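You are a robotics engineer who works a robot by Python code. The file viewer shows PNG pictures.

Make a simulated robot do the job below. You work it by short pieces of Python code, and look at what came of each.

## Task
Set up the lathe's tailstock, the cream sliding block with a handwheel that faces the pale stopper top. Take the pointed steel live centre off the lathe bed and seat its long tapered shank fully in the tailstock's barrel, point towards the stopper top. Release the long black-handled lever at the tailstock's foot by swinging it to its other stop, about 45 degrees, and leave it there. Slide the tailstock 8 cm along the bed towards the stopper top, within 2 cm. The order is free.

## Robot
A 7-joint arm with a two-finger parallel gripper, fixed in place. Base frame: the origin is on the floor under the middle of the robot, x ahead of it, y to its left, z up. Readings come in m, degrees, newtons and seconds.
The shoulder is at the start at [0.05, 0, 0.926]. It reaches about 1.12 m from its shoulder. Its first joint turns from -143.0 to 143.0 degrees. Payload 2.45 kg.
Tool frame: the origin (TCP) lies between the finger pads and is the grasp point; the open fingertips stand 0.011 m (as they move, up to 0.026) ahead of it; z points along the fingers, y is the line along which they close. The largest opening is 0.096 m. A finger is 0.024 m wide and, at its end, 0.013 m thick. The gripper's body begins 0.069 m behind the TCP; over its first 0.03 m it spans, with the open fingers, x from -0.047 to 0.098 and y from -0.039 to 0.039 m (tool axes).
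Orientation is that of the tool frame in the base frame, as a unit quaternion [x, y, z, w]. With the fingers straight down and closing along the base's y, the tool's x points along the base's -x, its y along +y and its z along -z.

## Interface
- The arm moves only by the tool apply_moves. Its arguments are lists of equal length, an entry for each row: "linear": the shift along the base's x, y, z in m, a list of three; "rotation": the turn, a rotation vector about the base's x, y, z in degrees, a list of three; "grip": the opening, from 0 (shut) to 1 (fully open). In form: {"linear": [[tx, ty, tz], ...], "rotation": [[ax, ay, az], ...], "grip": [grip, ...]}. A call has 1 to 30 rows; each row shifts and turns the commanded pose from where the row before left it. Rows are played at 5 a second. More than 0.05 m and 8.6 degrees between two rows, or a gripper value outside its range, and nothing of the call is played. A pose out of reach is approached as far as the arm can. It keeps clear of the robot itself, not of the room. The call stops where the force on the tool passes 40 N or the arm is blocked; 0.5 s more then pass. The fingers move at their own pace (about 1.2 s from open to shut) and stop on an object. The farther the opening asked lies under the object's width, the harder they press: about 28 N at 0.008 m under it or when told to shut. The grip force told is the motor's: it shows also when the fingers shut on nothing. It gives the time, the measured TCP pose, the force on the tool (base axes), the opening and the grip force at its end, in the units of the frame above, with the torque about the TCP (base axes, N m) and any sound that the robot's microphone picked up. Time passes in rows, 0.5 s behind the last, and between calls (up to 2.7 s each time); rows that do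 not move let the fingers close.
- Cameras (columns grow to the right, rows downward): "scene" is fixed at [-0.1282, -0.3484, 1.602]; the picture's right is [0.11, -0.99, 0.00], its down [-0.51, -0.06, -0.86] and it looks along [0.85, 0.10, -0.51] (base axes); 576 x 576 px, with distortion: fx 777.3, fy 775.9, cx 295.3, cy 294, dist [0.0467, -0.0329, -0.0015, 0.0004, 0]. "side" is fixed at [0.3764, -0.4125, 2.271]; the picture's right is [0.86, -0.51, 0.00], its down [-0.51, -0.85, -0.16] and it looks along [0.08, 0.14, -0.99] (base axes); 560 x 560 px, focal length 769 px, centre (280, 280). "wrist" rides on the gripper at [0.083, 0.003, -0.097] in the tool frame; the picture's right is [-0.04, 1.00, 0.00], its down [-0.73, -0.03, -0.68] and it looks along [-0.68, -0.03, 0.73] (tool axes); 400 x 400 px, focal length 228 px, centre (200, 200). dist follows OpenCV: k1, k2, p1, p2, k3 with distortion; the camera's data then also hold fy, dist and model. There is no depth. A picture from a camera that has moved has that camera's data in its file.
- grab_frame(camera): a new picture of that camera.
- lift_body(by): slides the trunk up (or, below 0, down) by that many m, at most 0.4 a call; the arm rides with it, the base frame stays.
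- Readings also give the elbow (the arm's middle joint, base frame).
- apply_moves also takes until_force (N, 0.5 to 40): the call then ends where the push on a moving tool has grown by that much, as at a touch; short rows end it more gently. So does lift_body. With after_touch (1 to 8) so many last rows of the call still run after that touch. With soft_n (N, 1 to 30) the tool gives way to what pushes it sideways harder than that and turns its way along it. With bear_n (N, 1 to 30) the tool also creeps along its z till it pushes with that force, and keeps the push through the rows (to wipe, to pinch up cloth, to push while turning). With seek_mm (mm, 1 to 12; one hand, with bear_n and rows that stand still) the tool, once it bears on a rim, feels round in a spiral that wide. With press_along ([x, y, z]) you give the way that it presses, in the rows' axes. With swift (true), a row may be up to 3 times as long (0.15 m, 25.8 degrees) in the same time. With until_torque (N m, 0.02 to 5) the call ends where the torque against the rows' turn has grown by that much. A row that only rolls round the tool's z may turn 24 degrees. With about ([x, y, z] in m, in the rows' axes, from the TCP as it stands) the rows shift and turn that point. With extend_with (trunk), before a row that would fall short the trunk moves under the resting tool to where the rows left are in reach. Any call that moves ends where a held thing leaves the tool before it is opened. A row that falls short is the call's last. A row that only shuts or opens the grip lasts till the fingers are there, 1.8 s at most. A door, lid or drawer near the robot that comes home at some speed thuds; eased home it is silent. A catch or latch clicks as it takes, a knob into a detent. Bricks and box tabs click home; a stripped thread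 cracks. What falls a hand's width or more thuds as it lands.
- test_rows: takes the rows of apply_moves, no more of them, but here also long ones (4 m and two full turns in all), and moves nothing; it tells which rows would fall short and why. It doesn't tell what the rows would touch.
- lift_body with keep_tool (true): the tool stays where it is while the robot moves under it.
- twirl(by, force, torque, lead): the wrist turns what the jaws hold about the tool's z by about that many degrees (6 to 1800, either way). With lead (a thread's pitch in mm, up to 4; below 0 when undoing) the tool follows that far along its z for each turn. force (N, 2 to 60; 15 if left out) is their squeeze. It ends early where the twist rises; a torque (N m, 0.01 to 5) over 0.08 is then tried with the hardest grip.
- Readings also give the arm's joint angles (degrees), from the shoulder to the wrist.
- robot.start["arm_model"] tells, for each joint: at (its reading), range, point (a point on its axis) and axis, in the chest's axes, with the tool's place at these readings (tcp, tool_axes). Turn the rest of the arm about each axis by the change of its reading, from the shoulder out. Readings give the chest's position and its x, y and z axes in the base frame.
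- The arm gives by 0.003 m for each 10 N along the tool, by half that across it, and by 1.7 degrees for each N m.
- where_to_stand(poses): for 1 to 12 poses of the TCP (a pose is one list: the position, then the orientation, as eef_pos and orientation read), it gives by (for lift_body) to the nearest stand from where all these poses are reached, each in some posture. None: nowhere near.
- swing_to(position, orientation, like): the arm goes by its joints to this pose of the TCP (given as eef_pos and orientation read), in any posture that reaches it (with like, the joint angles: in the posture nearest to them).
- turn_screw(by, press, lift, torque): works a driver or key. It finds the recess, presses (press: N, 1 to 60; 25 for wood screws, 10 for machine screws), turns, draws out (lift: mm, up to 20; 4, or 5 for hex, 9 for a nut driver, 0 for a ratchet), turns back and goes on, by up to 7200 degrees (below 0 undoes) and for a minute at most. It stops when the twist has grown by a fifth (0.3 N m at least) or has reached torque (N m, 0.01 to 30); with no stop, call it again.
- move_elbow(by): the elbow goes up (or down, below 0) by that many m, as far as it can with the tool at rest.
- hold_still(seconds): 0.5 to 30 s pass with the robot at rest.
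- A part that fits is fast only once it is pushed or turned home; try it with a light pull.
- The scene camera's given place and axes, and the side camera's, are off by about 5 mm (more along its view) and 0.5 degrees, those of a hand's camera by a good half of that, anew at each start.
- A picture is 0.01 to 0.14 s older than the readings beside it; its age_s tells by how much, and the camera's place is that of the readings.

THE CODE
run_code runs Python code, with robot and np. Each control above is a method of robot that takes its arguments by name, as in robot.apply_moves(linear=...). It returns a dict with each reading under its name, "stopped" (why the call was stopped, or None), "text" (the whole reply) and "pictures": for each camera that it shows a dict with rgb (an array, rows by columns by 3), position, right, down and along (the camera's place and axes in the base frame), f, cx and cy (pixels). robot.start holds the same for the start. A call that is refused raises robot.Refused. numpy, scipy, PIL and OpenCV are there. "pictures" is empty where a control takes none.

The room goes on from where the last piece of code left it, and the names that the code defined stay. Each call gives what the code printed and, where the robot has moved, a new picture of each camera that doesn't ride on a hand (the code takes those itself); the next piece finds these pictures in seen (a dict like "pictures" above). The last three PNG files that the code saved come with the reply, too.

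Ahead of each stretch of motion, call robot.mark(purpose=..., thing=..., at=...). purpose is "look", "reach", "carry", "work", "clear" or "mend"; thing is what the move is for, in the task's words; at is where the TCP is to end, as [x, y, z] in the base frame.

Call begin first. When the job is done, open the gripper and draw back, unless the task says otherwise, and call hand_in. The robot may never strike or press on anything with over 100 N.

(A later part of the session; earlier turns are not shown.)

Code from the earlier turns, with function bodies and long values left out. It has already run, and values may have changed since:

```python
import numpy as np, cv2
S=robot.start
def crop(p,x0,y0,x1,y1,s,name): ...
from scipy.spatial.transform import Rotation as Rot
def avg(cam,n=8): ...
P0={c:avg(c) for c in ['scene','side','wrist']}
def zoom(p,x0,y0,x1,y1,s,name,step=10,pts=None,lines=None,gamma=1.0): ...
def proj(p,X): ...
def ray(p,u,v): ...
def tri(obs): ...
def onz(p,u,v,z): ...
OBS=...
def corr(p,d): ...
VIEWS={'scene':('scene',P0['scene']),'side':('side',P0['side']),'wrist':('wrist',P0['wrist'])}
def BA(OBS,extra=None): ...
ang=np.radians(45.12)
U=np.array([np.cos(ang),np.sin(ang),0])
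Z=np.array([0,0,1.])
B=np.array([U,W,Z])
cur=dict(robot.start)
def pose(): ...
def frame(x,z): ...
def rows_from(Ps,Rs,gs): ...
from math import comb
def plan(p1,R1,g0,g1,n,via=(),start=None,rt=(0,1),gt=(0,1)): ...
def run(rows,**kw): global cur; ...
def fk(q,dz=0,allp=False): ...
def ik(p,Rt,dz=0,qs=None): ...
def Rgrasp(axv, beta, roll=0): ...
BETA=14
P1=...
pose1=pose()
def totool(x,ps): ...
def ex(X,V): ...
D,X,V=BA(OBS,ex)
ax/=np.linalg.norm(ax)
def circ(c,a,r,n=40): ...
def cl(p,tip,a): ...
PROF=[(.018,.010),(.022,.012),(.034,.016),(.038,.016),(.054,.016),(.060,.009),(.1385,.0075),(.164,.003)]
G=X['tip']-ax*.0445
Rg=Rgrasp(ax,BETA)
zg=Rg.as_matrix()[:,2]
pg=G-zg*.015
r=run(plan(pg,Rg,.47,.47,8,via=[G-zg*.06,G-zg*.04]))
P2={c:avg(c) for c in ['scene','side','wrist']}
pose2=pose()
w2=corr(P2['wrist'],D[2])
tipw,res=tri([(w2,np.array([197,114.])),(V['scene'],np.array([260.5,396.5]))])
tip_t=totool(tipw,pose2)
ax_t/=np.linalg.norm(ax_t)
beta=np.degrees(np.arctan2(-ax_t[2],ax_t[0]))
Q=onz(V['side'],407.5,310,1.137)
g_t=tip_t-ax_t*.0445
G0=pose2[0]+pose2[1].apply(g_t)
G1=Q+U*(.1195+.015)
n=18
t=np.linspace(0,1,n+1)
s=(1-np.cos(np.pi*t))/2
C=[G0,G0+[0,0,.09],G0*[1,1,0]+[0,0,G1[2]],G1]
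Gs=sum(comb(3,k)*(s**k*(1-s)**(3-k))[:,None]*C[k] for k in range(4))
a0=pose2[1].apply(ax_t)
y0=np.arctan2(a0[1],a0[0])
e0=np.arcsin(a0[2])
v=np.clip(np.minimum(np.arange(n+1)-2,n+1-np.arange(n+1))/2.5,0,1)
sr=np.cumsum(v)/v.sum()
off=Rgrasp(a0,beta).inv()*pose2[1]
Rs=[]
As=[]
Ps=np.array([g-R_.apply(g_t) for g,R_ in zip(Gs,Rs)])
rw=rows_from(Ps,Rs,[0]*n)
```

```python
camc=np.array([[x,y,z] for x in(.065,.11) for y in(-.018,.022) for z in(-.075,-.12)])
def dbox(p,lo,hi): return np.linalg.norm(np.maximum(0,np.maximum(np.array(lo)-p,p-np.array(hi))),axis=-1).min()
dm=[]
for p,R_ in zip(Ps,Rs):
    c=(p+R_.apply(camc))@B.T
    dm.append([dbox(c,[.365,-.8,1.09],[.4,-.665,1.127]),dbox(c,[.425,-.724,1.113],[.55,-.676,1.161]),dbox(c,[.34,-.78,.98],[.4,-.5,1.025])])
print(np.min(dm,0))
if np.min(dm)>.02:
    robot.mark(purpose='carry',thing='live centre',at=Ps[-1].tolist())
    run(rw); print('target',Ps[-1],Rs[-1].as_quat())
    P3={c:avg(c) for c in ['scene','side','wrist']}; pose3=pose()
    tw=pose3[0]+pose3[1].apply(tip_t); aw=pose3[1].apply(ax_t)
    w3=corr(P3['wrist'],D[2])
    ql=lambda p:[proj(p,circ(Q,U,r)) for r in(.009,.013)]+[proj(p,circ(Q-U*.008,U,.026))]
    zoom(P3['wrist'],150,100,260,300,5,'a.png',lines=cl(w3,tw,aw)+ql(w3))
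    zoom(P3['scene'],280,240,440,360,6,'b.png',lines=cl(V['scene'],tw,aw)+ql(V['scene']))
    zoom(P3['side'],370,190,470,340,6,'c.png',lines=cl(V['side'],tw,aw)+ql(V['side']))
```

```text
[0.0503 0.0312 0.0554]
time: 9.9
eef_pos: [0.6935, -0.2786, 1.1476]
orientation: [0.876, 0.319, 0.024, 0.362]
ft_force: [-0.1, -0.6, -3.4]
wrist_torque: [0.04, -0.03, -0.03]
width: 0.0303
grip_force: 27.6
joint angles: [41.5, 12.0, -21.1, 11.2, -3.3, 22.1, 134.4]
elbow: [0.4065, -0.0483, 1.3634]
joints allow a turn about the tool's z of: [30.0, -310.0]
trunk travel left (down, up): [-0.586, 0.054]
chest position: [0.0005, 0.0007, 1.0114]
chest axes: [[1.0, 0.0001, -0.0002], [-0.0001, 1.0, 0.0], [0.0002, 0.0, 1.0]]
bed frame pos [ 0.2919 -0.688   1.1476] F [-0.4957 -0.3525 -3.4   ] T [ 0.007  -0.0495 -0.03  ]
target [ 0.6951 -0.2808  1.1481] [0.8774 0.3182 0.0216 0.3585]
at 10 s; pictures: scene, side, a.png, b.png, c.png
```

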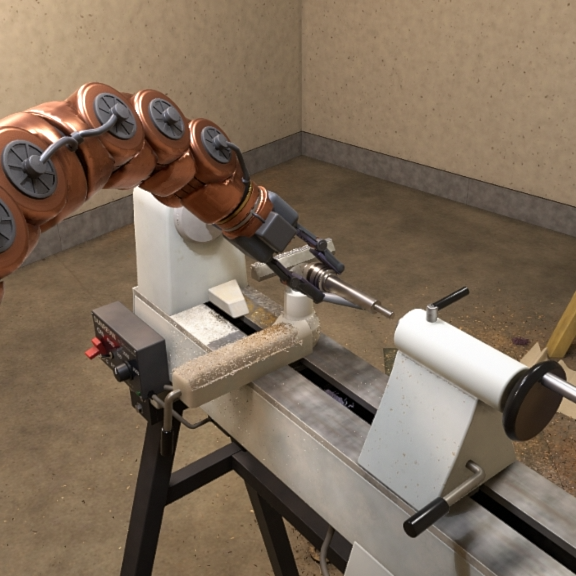

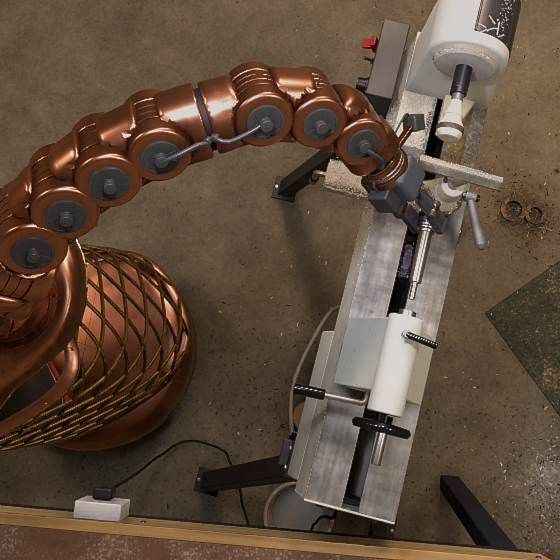

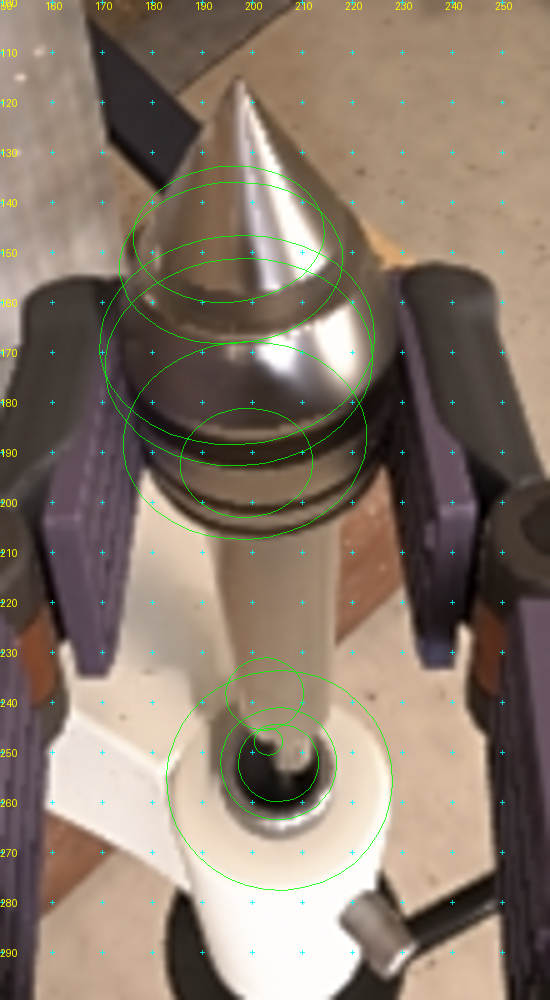

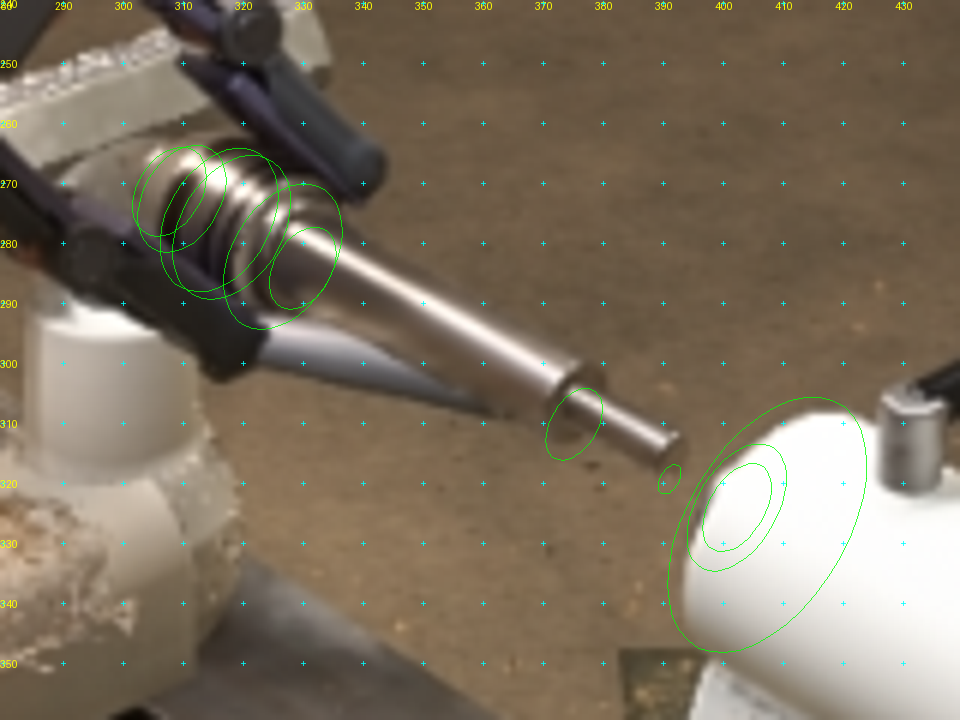

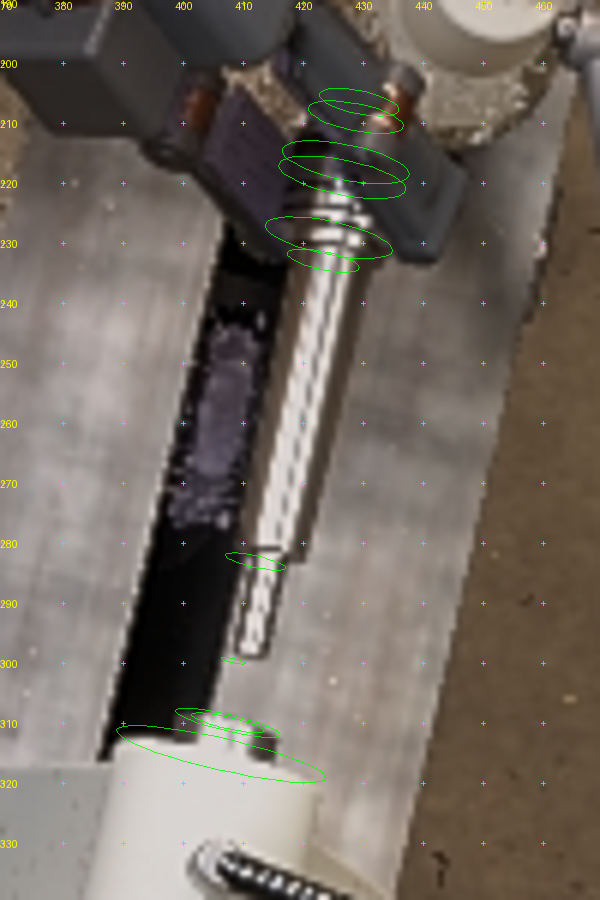

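```python
pose0=(np.array(S['eef_pos']),Rot.from_quat(S['orientation']))
def camR(p): return Rot.from_matrix(np.c_[p['right'],p['down'],p['along']])
for P_,ps in [(P0,pose0),(P1,pose1),(P2,pose2),(P3,pose3)]:
    p=P_['wrist']; print(totool(p['position'],ps),((ps[1].inv()*camR(p))*(pose0[1].inv()*camR(P0['wrist'])).inv()).as_rotvec(degrees=True))
a,b=fk(cur['joint angles']); print(a,b.as_quat())
zoom(P3['wrist'],170,200,260,310,9,'a.png',gamma=1.6)
zoom(P3['scene'],300,255,430,355,8,'b.png')
zoom(P3['side'],380,215,450,345,8,'c.png')
```

```text
[ 0.0816  0.003  -0.0973] [0. 0. 0.]
[ 0.0821  0.0019 -0.0973] [-0.0345 -0.0408  0.1448]
[ 0.0825  0.0029 -0.0977] [-0.0519 -0.0512  0.0276]
[ 0.0835  0.0044 -0.0966] [-0.0921 -0.0645  0.0817]
[ 0.6135 -0.3003  1.1277] [0.8744 0.3201 0.0255 0.3637]
at 10 s; pictures: a.png, b.png, c.png
```

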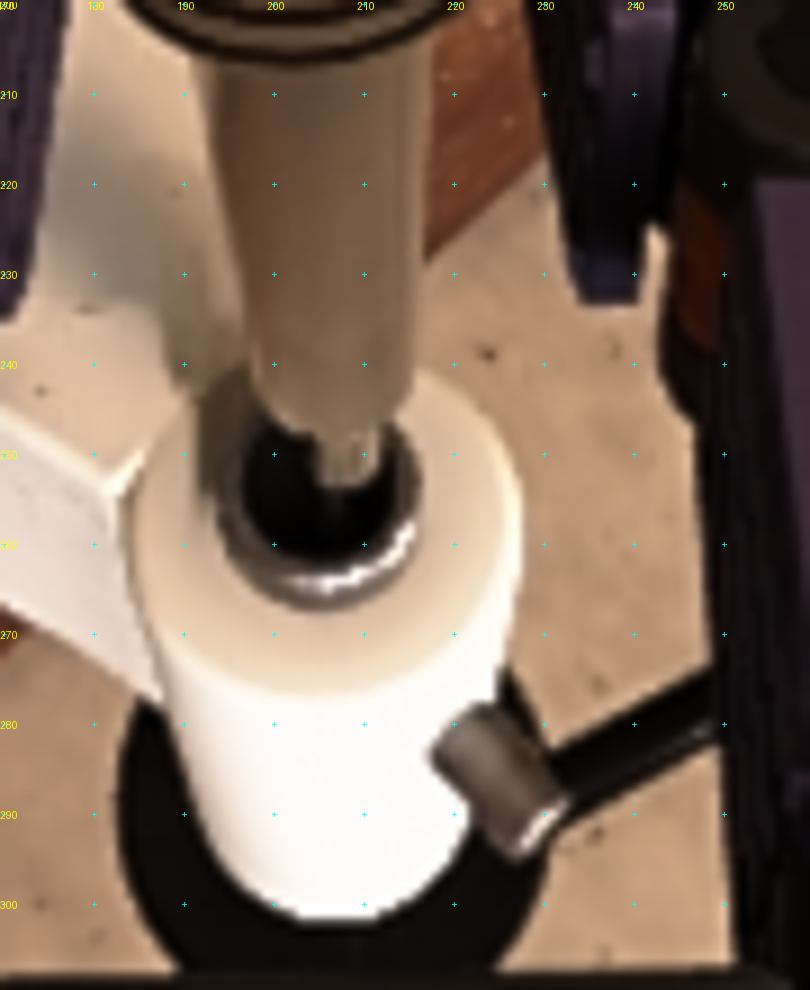

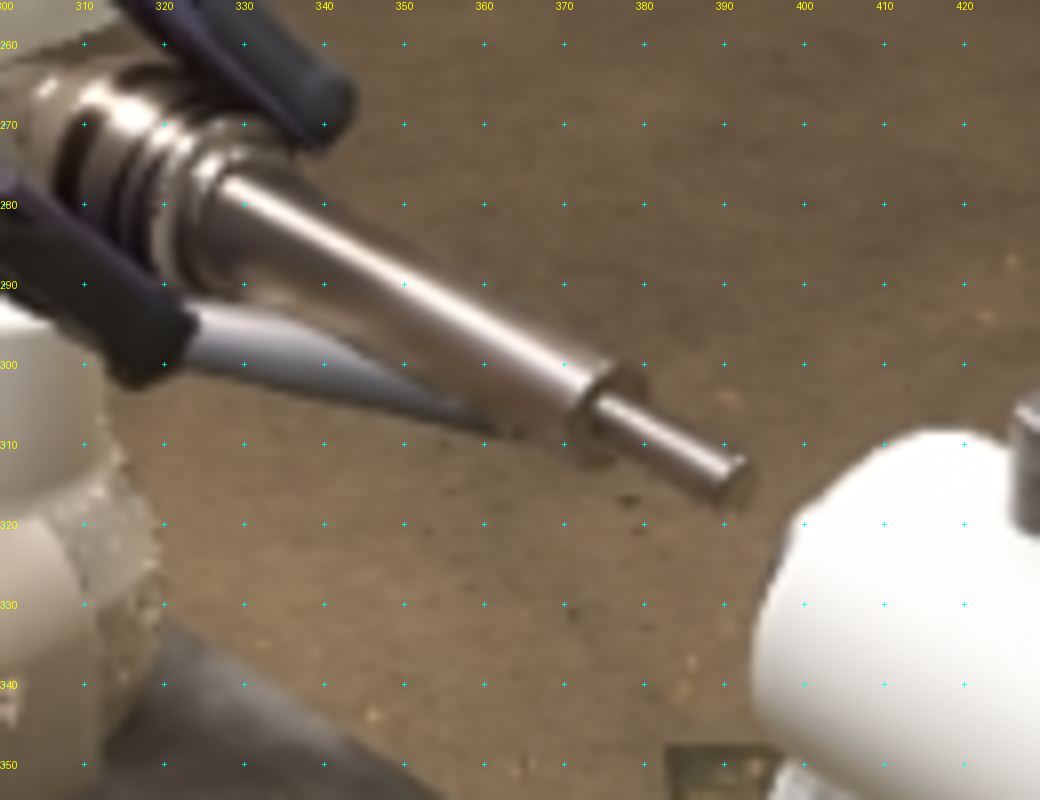

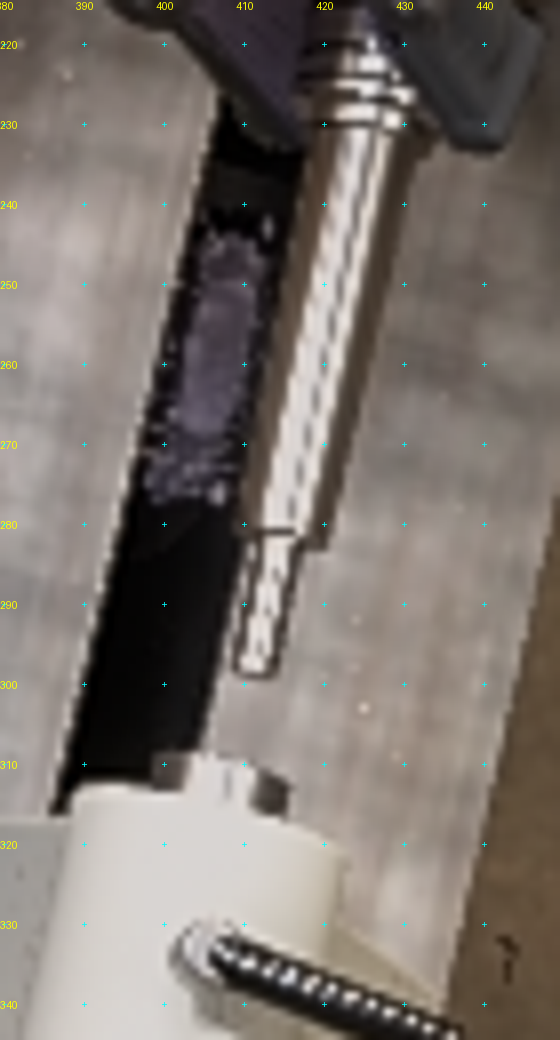

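```python
VIEWS['w3']=('wrist',P3['wrist'])
OBS['pin3']={'scene':(391.2,314.8),'side':(411.3,298.7),'w3':(208.2,250.3)}
OBS['shend3']={'scene':(375.3,306.3),'side':(414.6,281.7),'w3':(206.5,239.8)}
OBS['bore']={'side':(407.3,310.3),'w3':(204.9,253.3)}
OBS['lock_top']['w3']=(229.5,291.5)
D,X,V=BA(OBS,ex)
for k in ['pin3','shend3','bore','lock_top','stopper']: print(k,B@X[k])
print(B@tri([(V['scene'],np.array([328.5,281.7])),(V['side'],np.array([425.2,231.5]))])[0])
# tip: on the wrist ray, 0.164 from the pin end
d=ray(V['w3'],197.3,114.3); o=V['w3']['position']; ts=np.linspace(.08,.14,601); e=np.abs(np.linalg.norm(o+ts[:,None]*d-X['pin3'],axis=1)-.164); print('tip',B@(o+ts[e.argmin()]*d),ts[e.argmin()],np.linalg.norm(tipw-w2['position']))
tw=o+np.linalg.norm(tipw-w2['position'])*d; print(B@tw)
aw=tw-X['pin3']; print(np.linalg.norm(aw)); aw/=np.linalg.norm(aw); print(np.degrees(B@aw))
PROF=[(.018,.010),(.022,.012),(.034,.016),(.038,.016),(.054,.016),(.060,.0098),(.1385,.0083),(.164,.004)]
Q=X['bore']
ql=lambda p:[proj(p,circ(Q,U,r)) for r in(.0098,.013)]+[proj(p,circ(Q-U*s_,U,.025)) for s_ in(.010,.15)]
zoom(P3['wrist'],150,100,260,310,5,'a.png',lines=cl(V['w3'],tw,aw)+ql(V['w3']))
zoom(P3['scene'],290,250,540,420,5,'b.png',lines=cl(V['scene'],tw,aw)+ql(V['scene']))
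zoom(P3['side'],360,200,450,425,6,'c.png',lines=cl(V['side'],tw,aw)+ql(V['side']))
```

```text
[[-0.5152 -1.3181 -7.0847  0.4078  0.0776  0.4517]
 [-3.1285  0.559   5.4766 -0.0136 -0.2092 -0.1698]
 [ 0.612  -0.2669 -3.8999  0.0228 -0.1971 -0.0574]]
tip [ 0.6332 -0.2161  1.001 ] {'scene': (0.0, -0.1), 'side': (0.1, -0.3), 'wrist': (-0.3, -0.0), 'w1': (-0.0, -0.1)}
tang [ 0.7626 -0.3162  0.9862] {'scene': (0.2, -0.7), 'side': (0.1, 0.3), 'wrist': (0.7, -0.4), 'w1': (0.0, -0.3)}
ts_near_front [ 0.5436 -0.3422  0.986 ] {'scene': (-0.2, 0.5), 'side': (0.4, -0.4), 'wrist': (-0.4, -0.0)}
ts_far_back [ 0.5682 -0.5231  0.9851] {'scene': (0.1, -0.1), 'side': (-0.1, -0.1)}
ts_near_back [ 0.4661 -0.4213  0.9856] {'side': (0.6, -0.1), 'wrist': (0.2, -0.7)}
lock_top [ 0.5743 -0.4121  1.1812] {'scene': (-0.0, 0.1), 'side': (0.2, -0.1), 'wrist': (-0.3, 0.4), 'w3': (-0.4, 0.1)}
lock_end [ 0.6004 -0.4489  1.1891] {'scene': (0.2, -0.1), 'side': (-0.0, 0.3), 'wrist': (0.5, -0.0)}
lever_end [ 0.4031 -0.3958  1.0344] {'scene': (-0.2, -0.1), 'side': (0.3, 0.5), 'wrist': (0.2, -0.2)}
lever_h0 [ 0.4397 -0.4291  1.0344] {'scene': (0.1, -0.0), 'side': (-0.1, 0.4), 'wrist': (0.4, 0.1)}
lever_root [ 0.4986 -0.4586  1.036 ] {'scene': (-0.4, 0.3), 'wrist': (-0.8, 0.7)}
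rest_lever_end [ 0.7728 -0.3575  1.0586] {'scene': (0.1, 0.5), 'side': (-0.1, 0.1), 'wrist': (-0.0, -0.4), 'w1': (0.3, 0.6)}
ts_top_front [ 0.5868 -0.3808  1.1146] {'scene': (-0.0, 0.0), 'wrist': (-0.0, 0.0)}
stopper [ 0.798  -0.1903  1.1383] {'scene': (-0.6, 0.2), 'side': (-0.1, -0.6), 'wrist': (-0.3, 0.3), 'w1': (-0.3, 0.1)}
rest_far_top [ 0.8391 -0.2873  1.124 ] {'side': (0.4, 0.8), 'wrist': (0.5, 0.1), 'scene': (-0.4, -0.0)}
rest_near_top [ 0.7501 -0.1921  1.1251] {'side': (0.0, 0.2), 'wrist': (-0.6, -0.2), 'w1': (0.2, 0.0)}
block_c [ 0.8869 -0.0971  1.0037] {'scene': (-0.1, 0.1), 'wrist': (-0.2, 0.2), 'side': (-0.0, -0.0)}
slot_c [ 0.8785 -0.0902  0.9842] {'scene': (-0.1, 0.1), 'wrist': (0.5, 0.1), 'side': (0.3, 0.3)}
post [ 0.7884 -0.249   1.07  ] {'scene': (0.6, 0.1), 'wrist': (-0.1, -0.0), 'side': (-0.4, -0.7)}
ts_far_front [ 0.6479 -0.4467  0.9841] {'w1': (-0.2, 0.5), 'side': (-0.2, -0.3)}
padR [ 0.674  -0.2094  1.0483] {'w1': (0.0, -0.0), 'scene': (0.2, -0.5)}
pin3 [ 0.6158 -0.3727  1.1427] {'scene': (0.4, -0.3), 'side': (-0.5, -0.2), 'w3': (-0.2, -0.2)}
shend3 [ 0.6338 -0.3541  1.1414] {'scene': (-0.0, -0.0), 'side': (-0.4, 0.0), 'w3': (0.2, -0.1)}
bore [ 0.6029 -0.3848  1.1381] {'side': (-0.1, -0.0), 'w3': (0.1, -0.1)}
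pin3 [ 0.1704 -0.6994  1.1427]
shend3 [ 0.1963 -0.699   1.1414]
bore [ 0.1527 -0.6987  1.1381]
lock_top [ 0.1132 -0.6977  1.1812]
stopper [ 0.4283 -0.6997  1.1383]
[ 0.2756 -0.6979  1.1395]
tip [ 0.3343 -0.6987  1.1378] 0.11100000000000002 0.11128173632464342
[ 0.3342 -0.6988  1.1377]
0.1638130493698977
[57.2687  0.1931 -1.7509]
at 10 s; pictures: a.png, b.png, c.png
```

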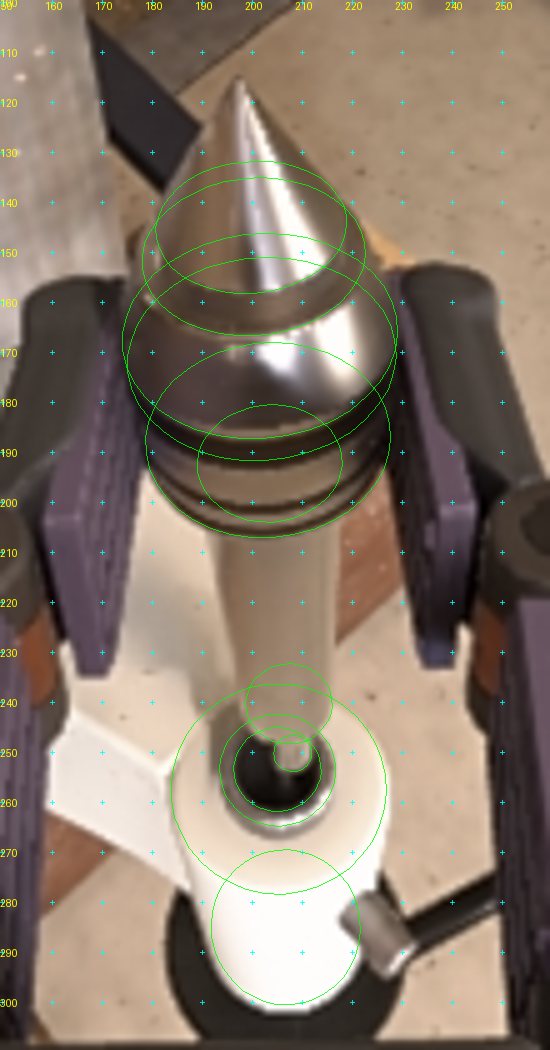

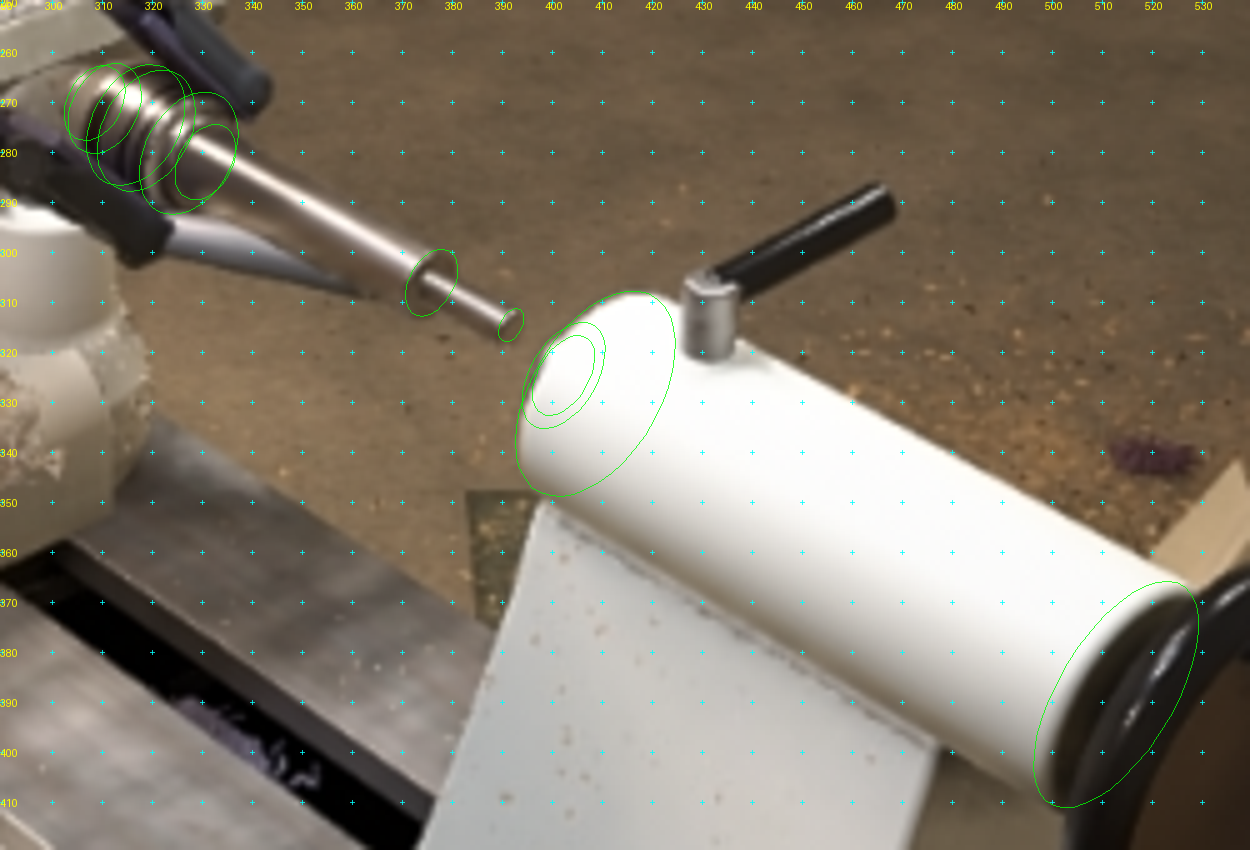

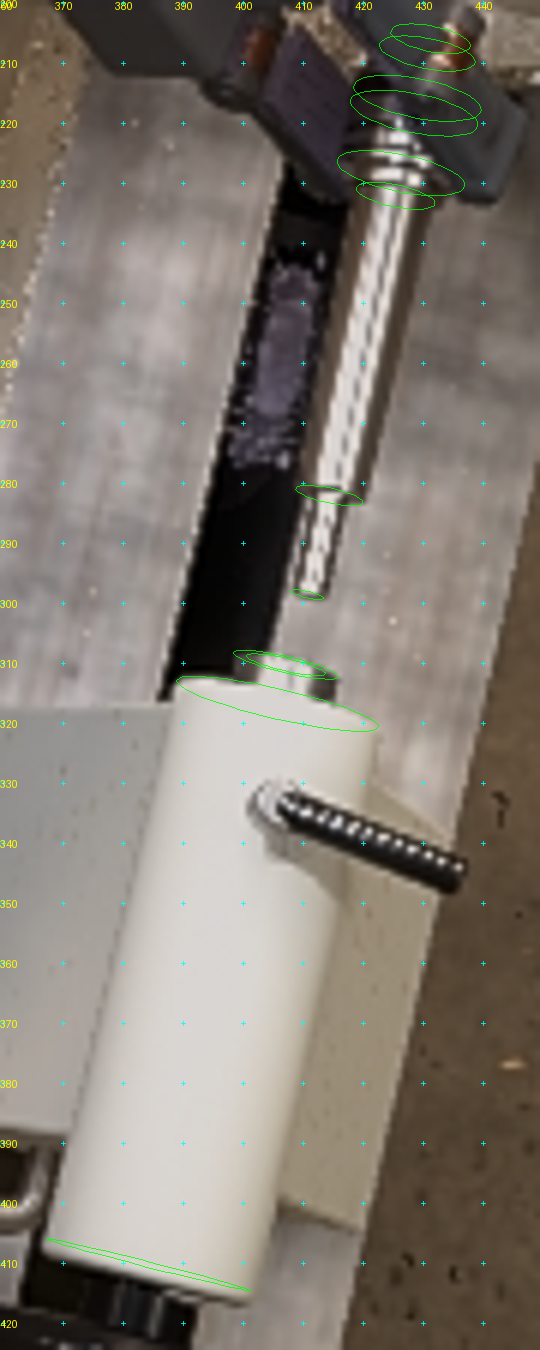

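```python
ang=np.radians(45.07); U=np.array([np.cos(ang),np.sin(ang),0]); W=np.array([-np.sin(ang),np.cos(ang),0]); B=np.array([U,W,Z])
def rel(dp,rv,n,g,dlat=None):
    t=np.linspace(0,1,n+1); s=np.diff((1-np.cos(np.pi*t))/2); s2=np.diff((1-np.cos(np.pi*np.clip(t/.55,0,1)))/2)
    dlat=np.zeros(3) if dlat is None else dlat
    return dict(linear=(s[:,None]*dp+s2[:,None]*dlat).tolist(),rotation=(s2[:,None]*np.array(rv)).tolist(),grip=[g]*n)
rv=np.cross(aw,U); dR=Rot.from_rotvec(rv)
se=tw-aw*.1385; se_after=pose3[0]+dR.apply(se-pose3[0])
dp=Q+U*.004-se_after; print(B@dp,np.degrees(rv))
robot.mark(purpose='carry',thing='live centre',at=(pose3[0]+dp-U*.08).tolist())
run(rel(U*(dp@U),np.degrees(rv),8,0,dp-U*(dp@U)),until_force=5)
P4={c:avg(c) for c in ['scene','side','wrist']}; pose4=pose()
w4=corr(P4['wrist'],D[2])
def incam(p,x): return camR(p).inv().apply(x-p['position'])
tip_c=incam(V['w3'],tw); ax_c=camR(V['w3']).inv().apply(aw)
def held(w_): return w_['position']+camR(w_).apply(tip_c),camR(w_).apply(ax_c)
t4,a4=held(w4); print('shank end',B@(t4-a4*.1385),'bore',B@Q,np.degrees(B@a4))
ti=Q+U*(.004+.1385)
zoom(P4['wrist'],165,190,255,300,8,'a.png',gamma=1.4)
zoom(P4['scene'],320,265,440,355,9,'b.png',lines=cl(V['scene'],ti,U)[4:7])
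zoom(P4['side'],385,230,450,330,9,'c.png',lines=cl(V['side'],ti,U)[4:7])
```

```text
[-0.0391  0.0001 -0.0009] [ 1.2396 -1.2365 -0.2431]
time: 12.3
eef_pos: [0.6668, -0.3081, 1.1454]
orientation: [0.88, 0.314, 0.033, 0.355]
ft_force: [0.1, -0.9, -3.5]
wrist_torque: [0.1, -0.02, -0.04]
width: 0.0303
grip_force: 28.2
joint angles: [40.6, 10.5, -19.0, 14.2, -1.5, 19.3, 130.7]
elbow: [0.3909, -0.0606, 1.3791]
joints allow a turn about the tool's z of: [40.0, -310.0]
trunk travel left (down, up): [-0.586, 0.054]
chest position: [0.0005, 0.0006, 1.0114]
chest axes: [[1.0, 0.0, -0.0002], [0.0, 1.0, 0.0001], [0.0002, -0.0001, 1.0]]
bed frame pos [ 0.2528 -0.6897  1.1454] F [-0.5665 -0.7064 -3.5   ] T [ 0.0565 -0.0849 -0.04  ]
shank end [ 0.1559 -0.6992  1.1368] bore [ 0.1534 -0.6986  1.1381] [57.2953 -0.0475 -0.2171]
at 12 s; pictures: scene, side, a.png, b.png, c.png
```

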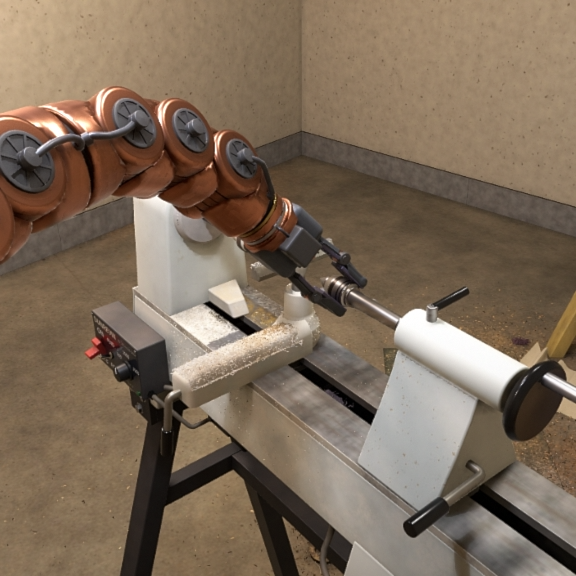

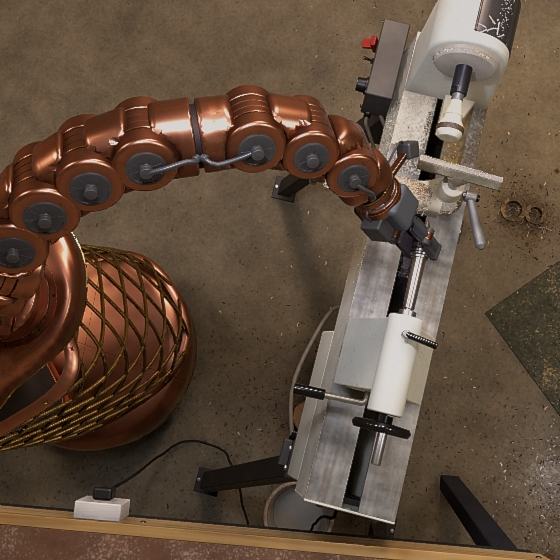

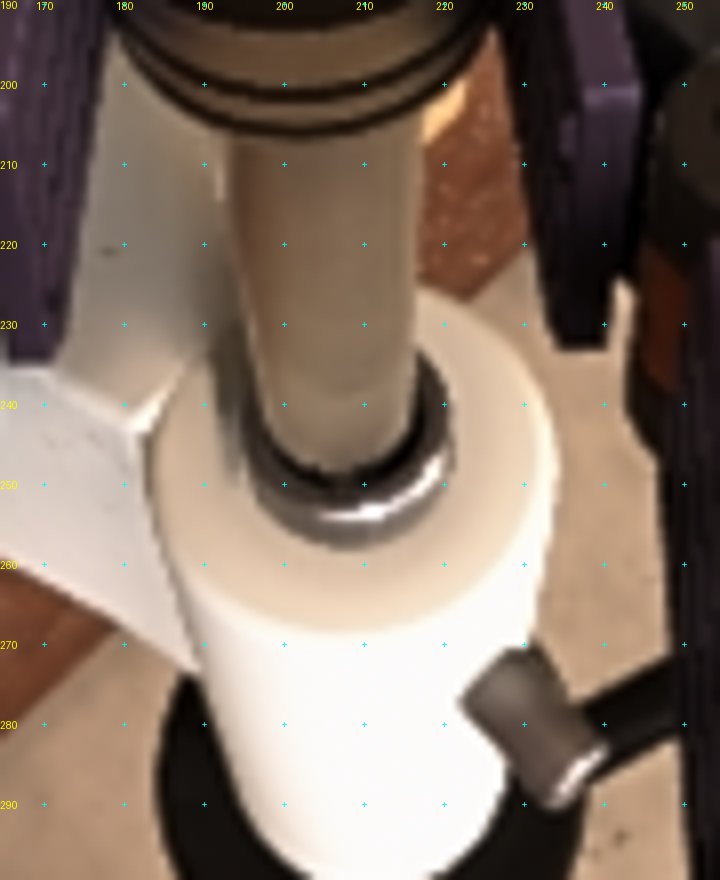

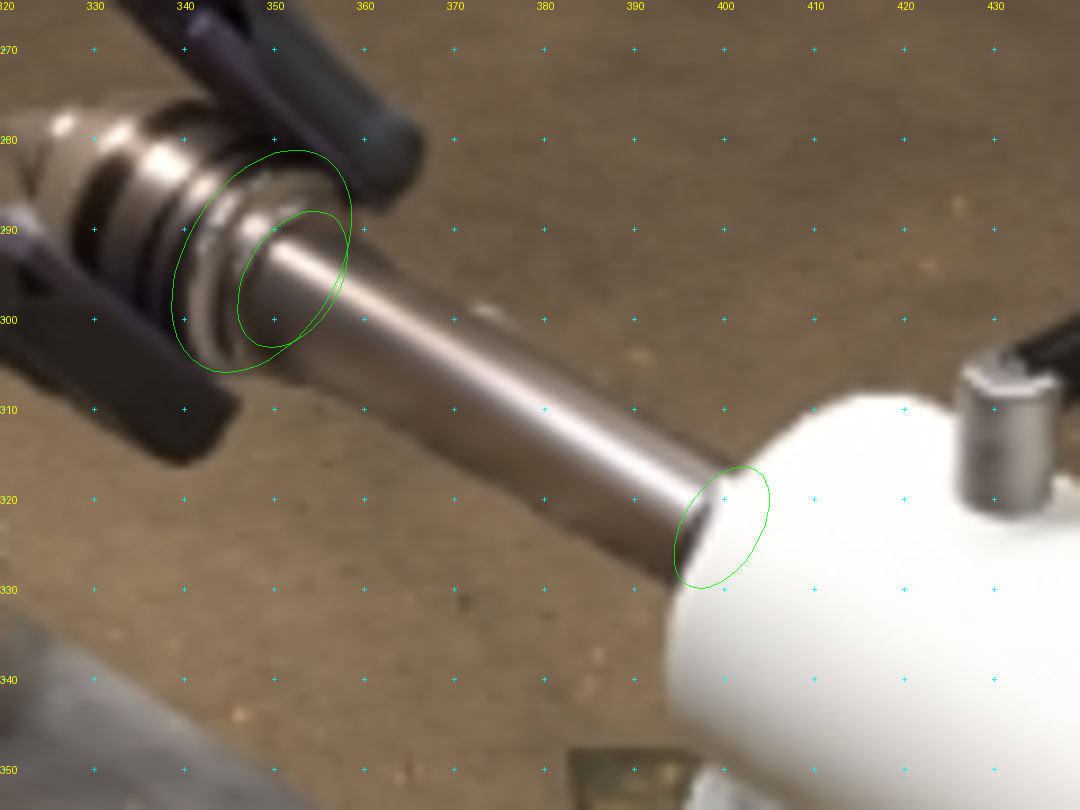

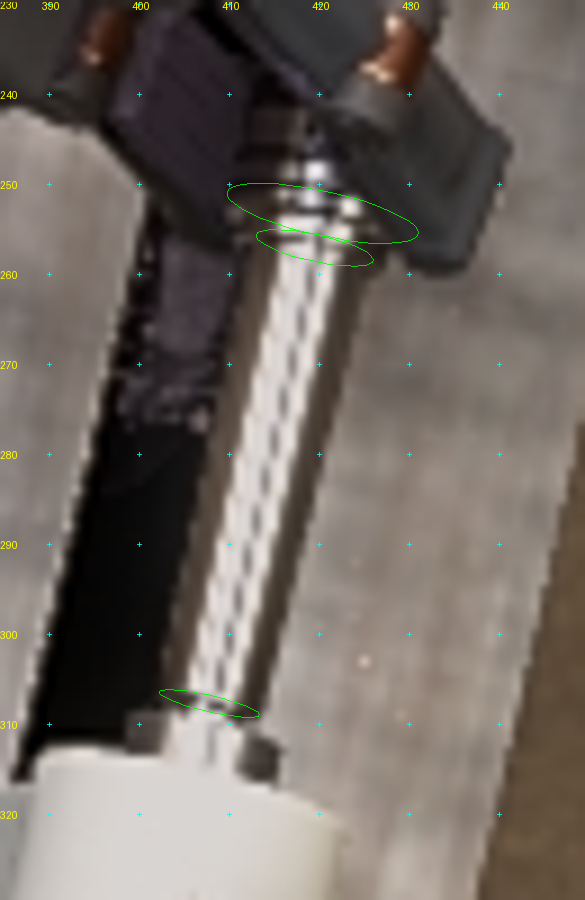

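```python
lin=[(Z*.0009-W*.0002-U*.001).tolist(),(-U*.002).tolist(),(-U*.003).tolist()]+[(-U*.005).tolist()]*14+[(-U*.0025).tolist()]*4
run(dict(linear=lin,rotation=[[0,0,0]]*len(lin),grip=[0]*len(lin)),until_force=9)
def look_ins():
    global P5
    P5={c:avg(c) for c in ['scene','side','wrist']}
    t5,a5=held(corr(P5['wrist'],D[2])); print('shoulder',B@(t5-a5*.06),'bore',B@Q,np.degrees(B@a5))
    zoom(P5['wrist'],140,100,270,300,5,'a.png',gamma=1.2)
    zoom(P5['scene'],340,265,460,355,9,'b.png')
    zoom(P5['side'],380,250,450,340,9,'c.png')
look_ins()
```

```text
time: 16.8
eef_pos: [0.6124, -0.3637, 1.1463]
orientation: [0.879, 0.315, 0.031, 0.357]
ft_force: [2.5, -1.5, -6.0]
wrist_torque: [-0.04, 0.08, 0.08]
width: 0.0303
grip_force: 28.2
joint angles: [41.1, 8.8, -15.7, 17.9, -2.1, 15.8, 123.4]
elbow: [0.3562, -0.0818, 1.3969]
joints allow a turn about the tool's z of: [50.0, -310.0]
trunk travel left (down, up): [-0.586, 0.054]
chest position: [0.0006, 0.0005, 1.0114]
chest axes: [[1.0, -0.0006, -0.0004], [0.0006, 1.0, 0.0002], [0.0004, -0.0002, 1.0]]
heard: snap
stopped in row 20: the force on the tool changed by as much as was asked; the commanded pose now lies on the row's line, as far along as the tool got
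bed frame pos [ 0.175  -0.6904  1.1463] F [ 0.7037 -2.8293 -6.    ] T [0.0284 0.0848 0.08  ]
shoulder [ 0.1569 -0.6997  1.1376] bore [ 0.1534 -0.6986  1.1381] [57.2922  0.0452 -0.6374]
at 17 s; pictures: scene, side, a.png, b.png, c.png
```

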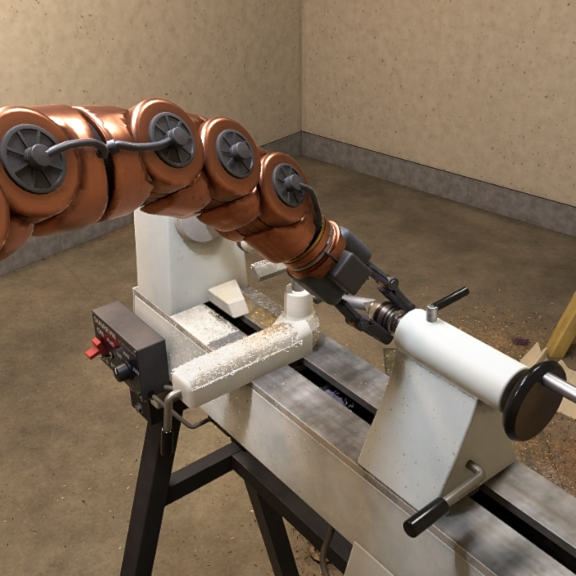

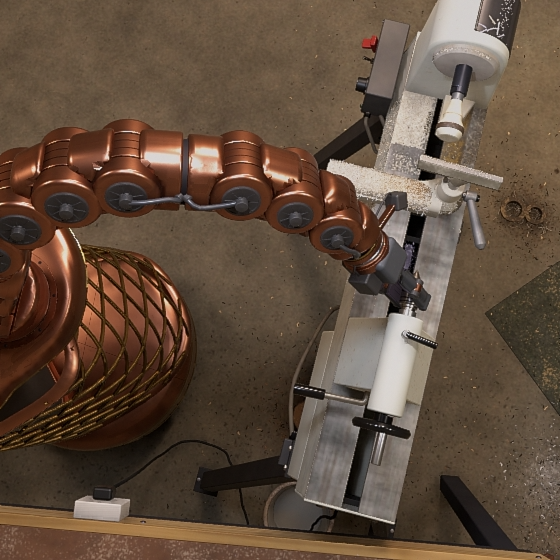

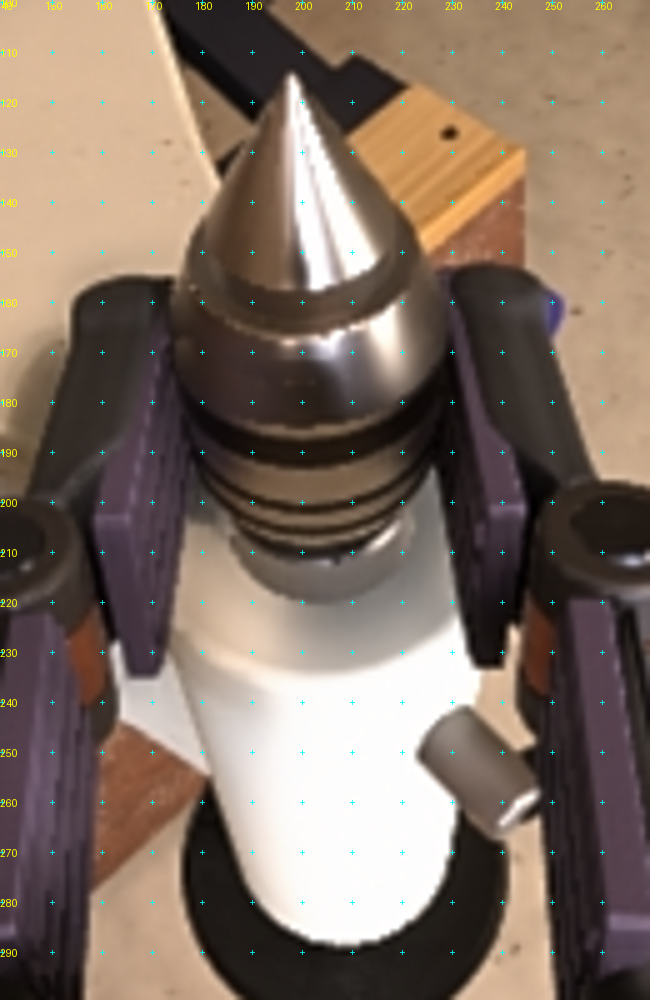

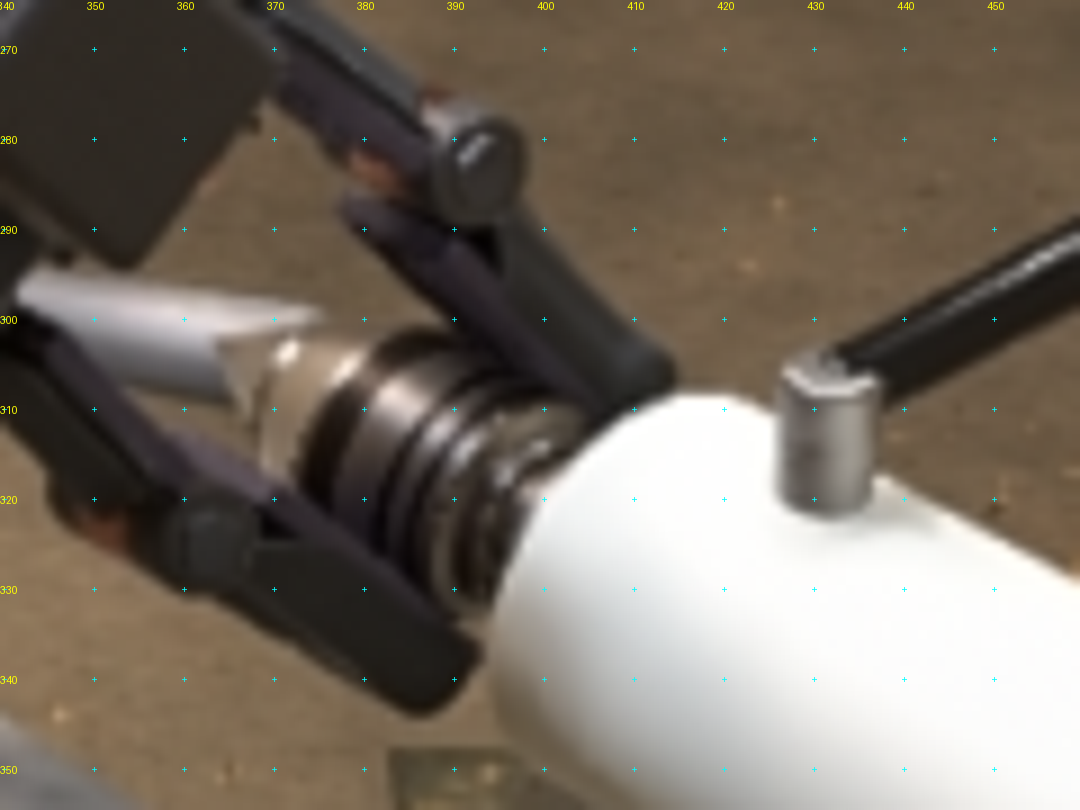

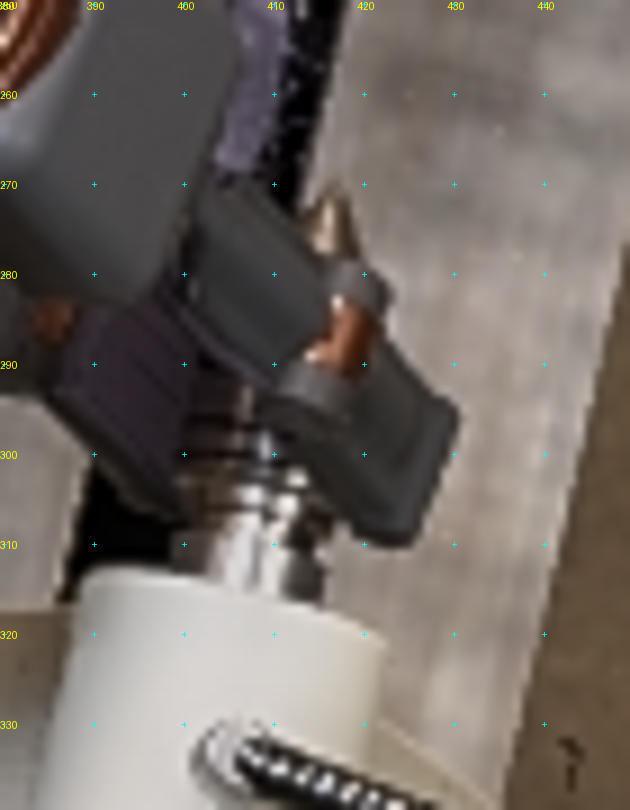

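```python
robot.mark(purpose='work',thing='live centre',at=(pose()[0]-U*.002).tolist())
r=run(dict(linear=[(-U*.001).tolist()]*8,rotation=[[0,0,0]]*8,grip=[0]*8),until_force=20)
look_ins()
```

```text
time: 18.6
eef_pos: [0.6122, -0.3639, 1.1463]
orientation: [0.878, 0.317, 0.035, 0.356]
ft_force: [14.2, 9.8, -8.6]
wrist_torque: [0.1, -0.05, 0.16]
width: 0.0303
grip_force: 27.8
joint angles: [41.0, 8.7, -15.4, 18.1, -2.0, 15.5, 122.9]
elbow: [0.3555, -0.0837, 1.3982]
joints allow a turn about the tool's z of: [60.0, -310.0]
trunk travel left (down, up): [-0.586, 0.054]
chest position: [0.0008, 0.0002, 1.0109]
chest axes: [[1.0, 0.0005, -0.0011], [-0.0005, 1.0, -0.0005], [0.0011, 0.0005, 1.0]]
bed frame pos [ 0.1747 -0.6904  1.1463] F [16.9667 -3.132  -8.6   ] T [ 0.0352 -0.1061  0.16  ]
shoulder [ 0.1584 -0.7011  1.1372] bore [ 0.1534 -0.6986  1.1381] [57.2946  0.2878 -0.2392]
at 19 s; pictures: scene, side, a.png, b.png, c.png
```

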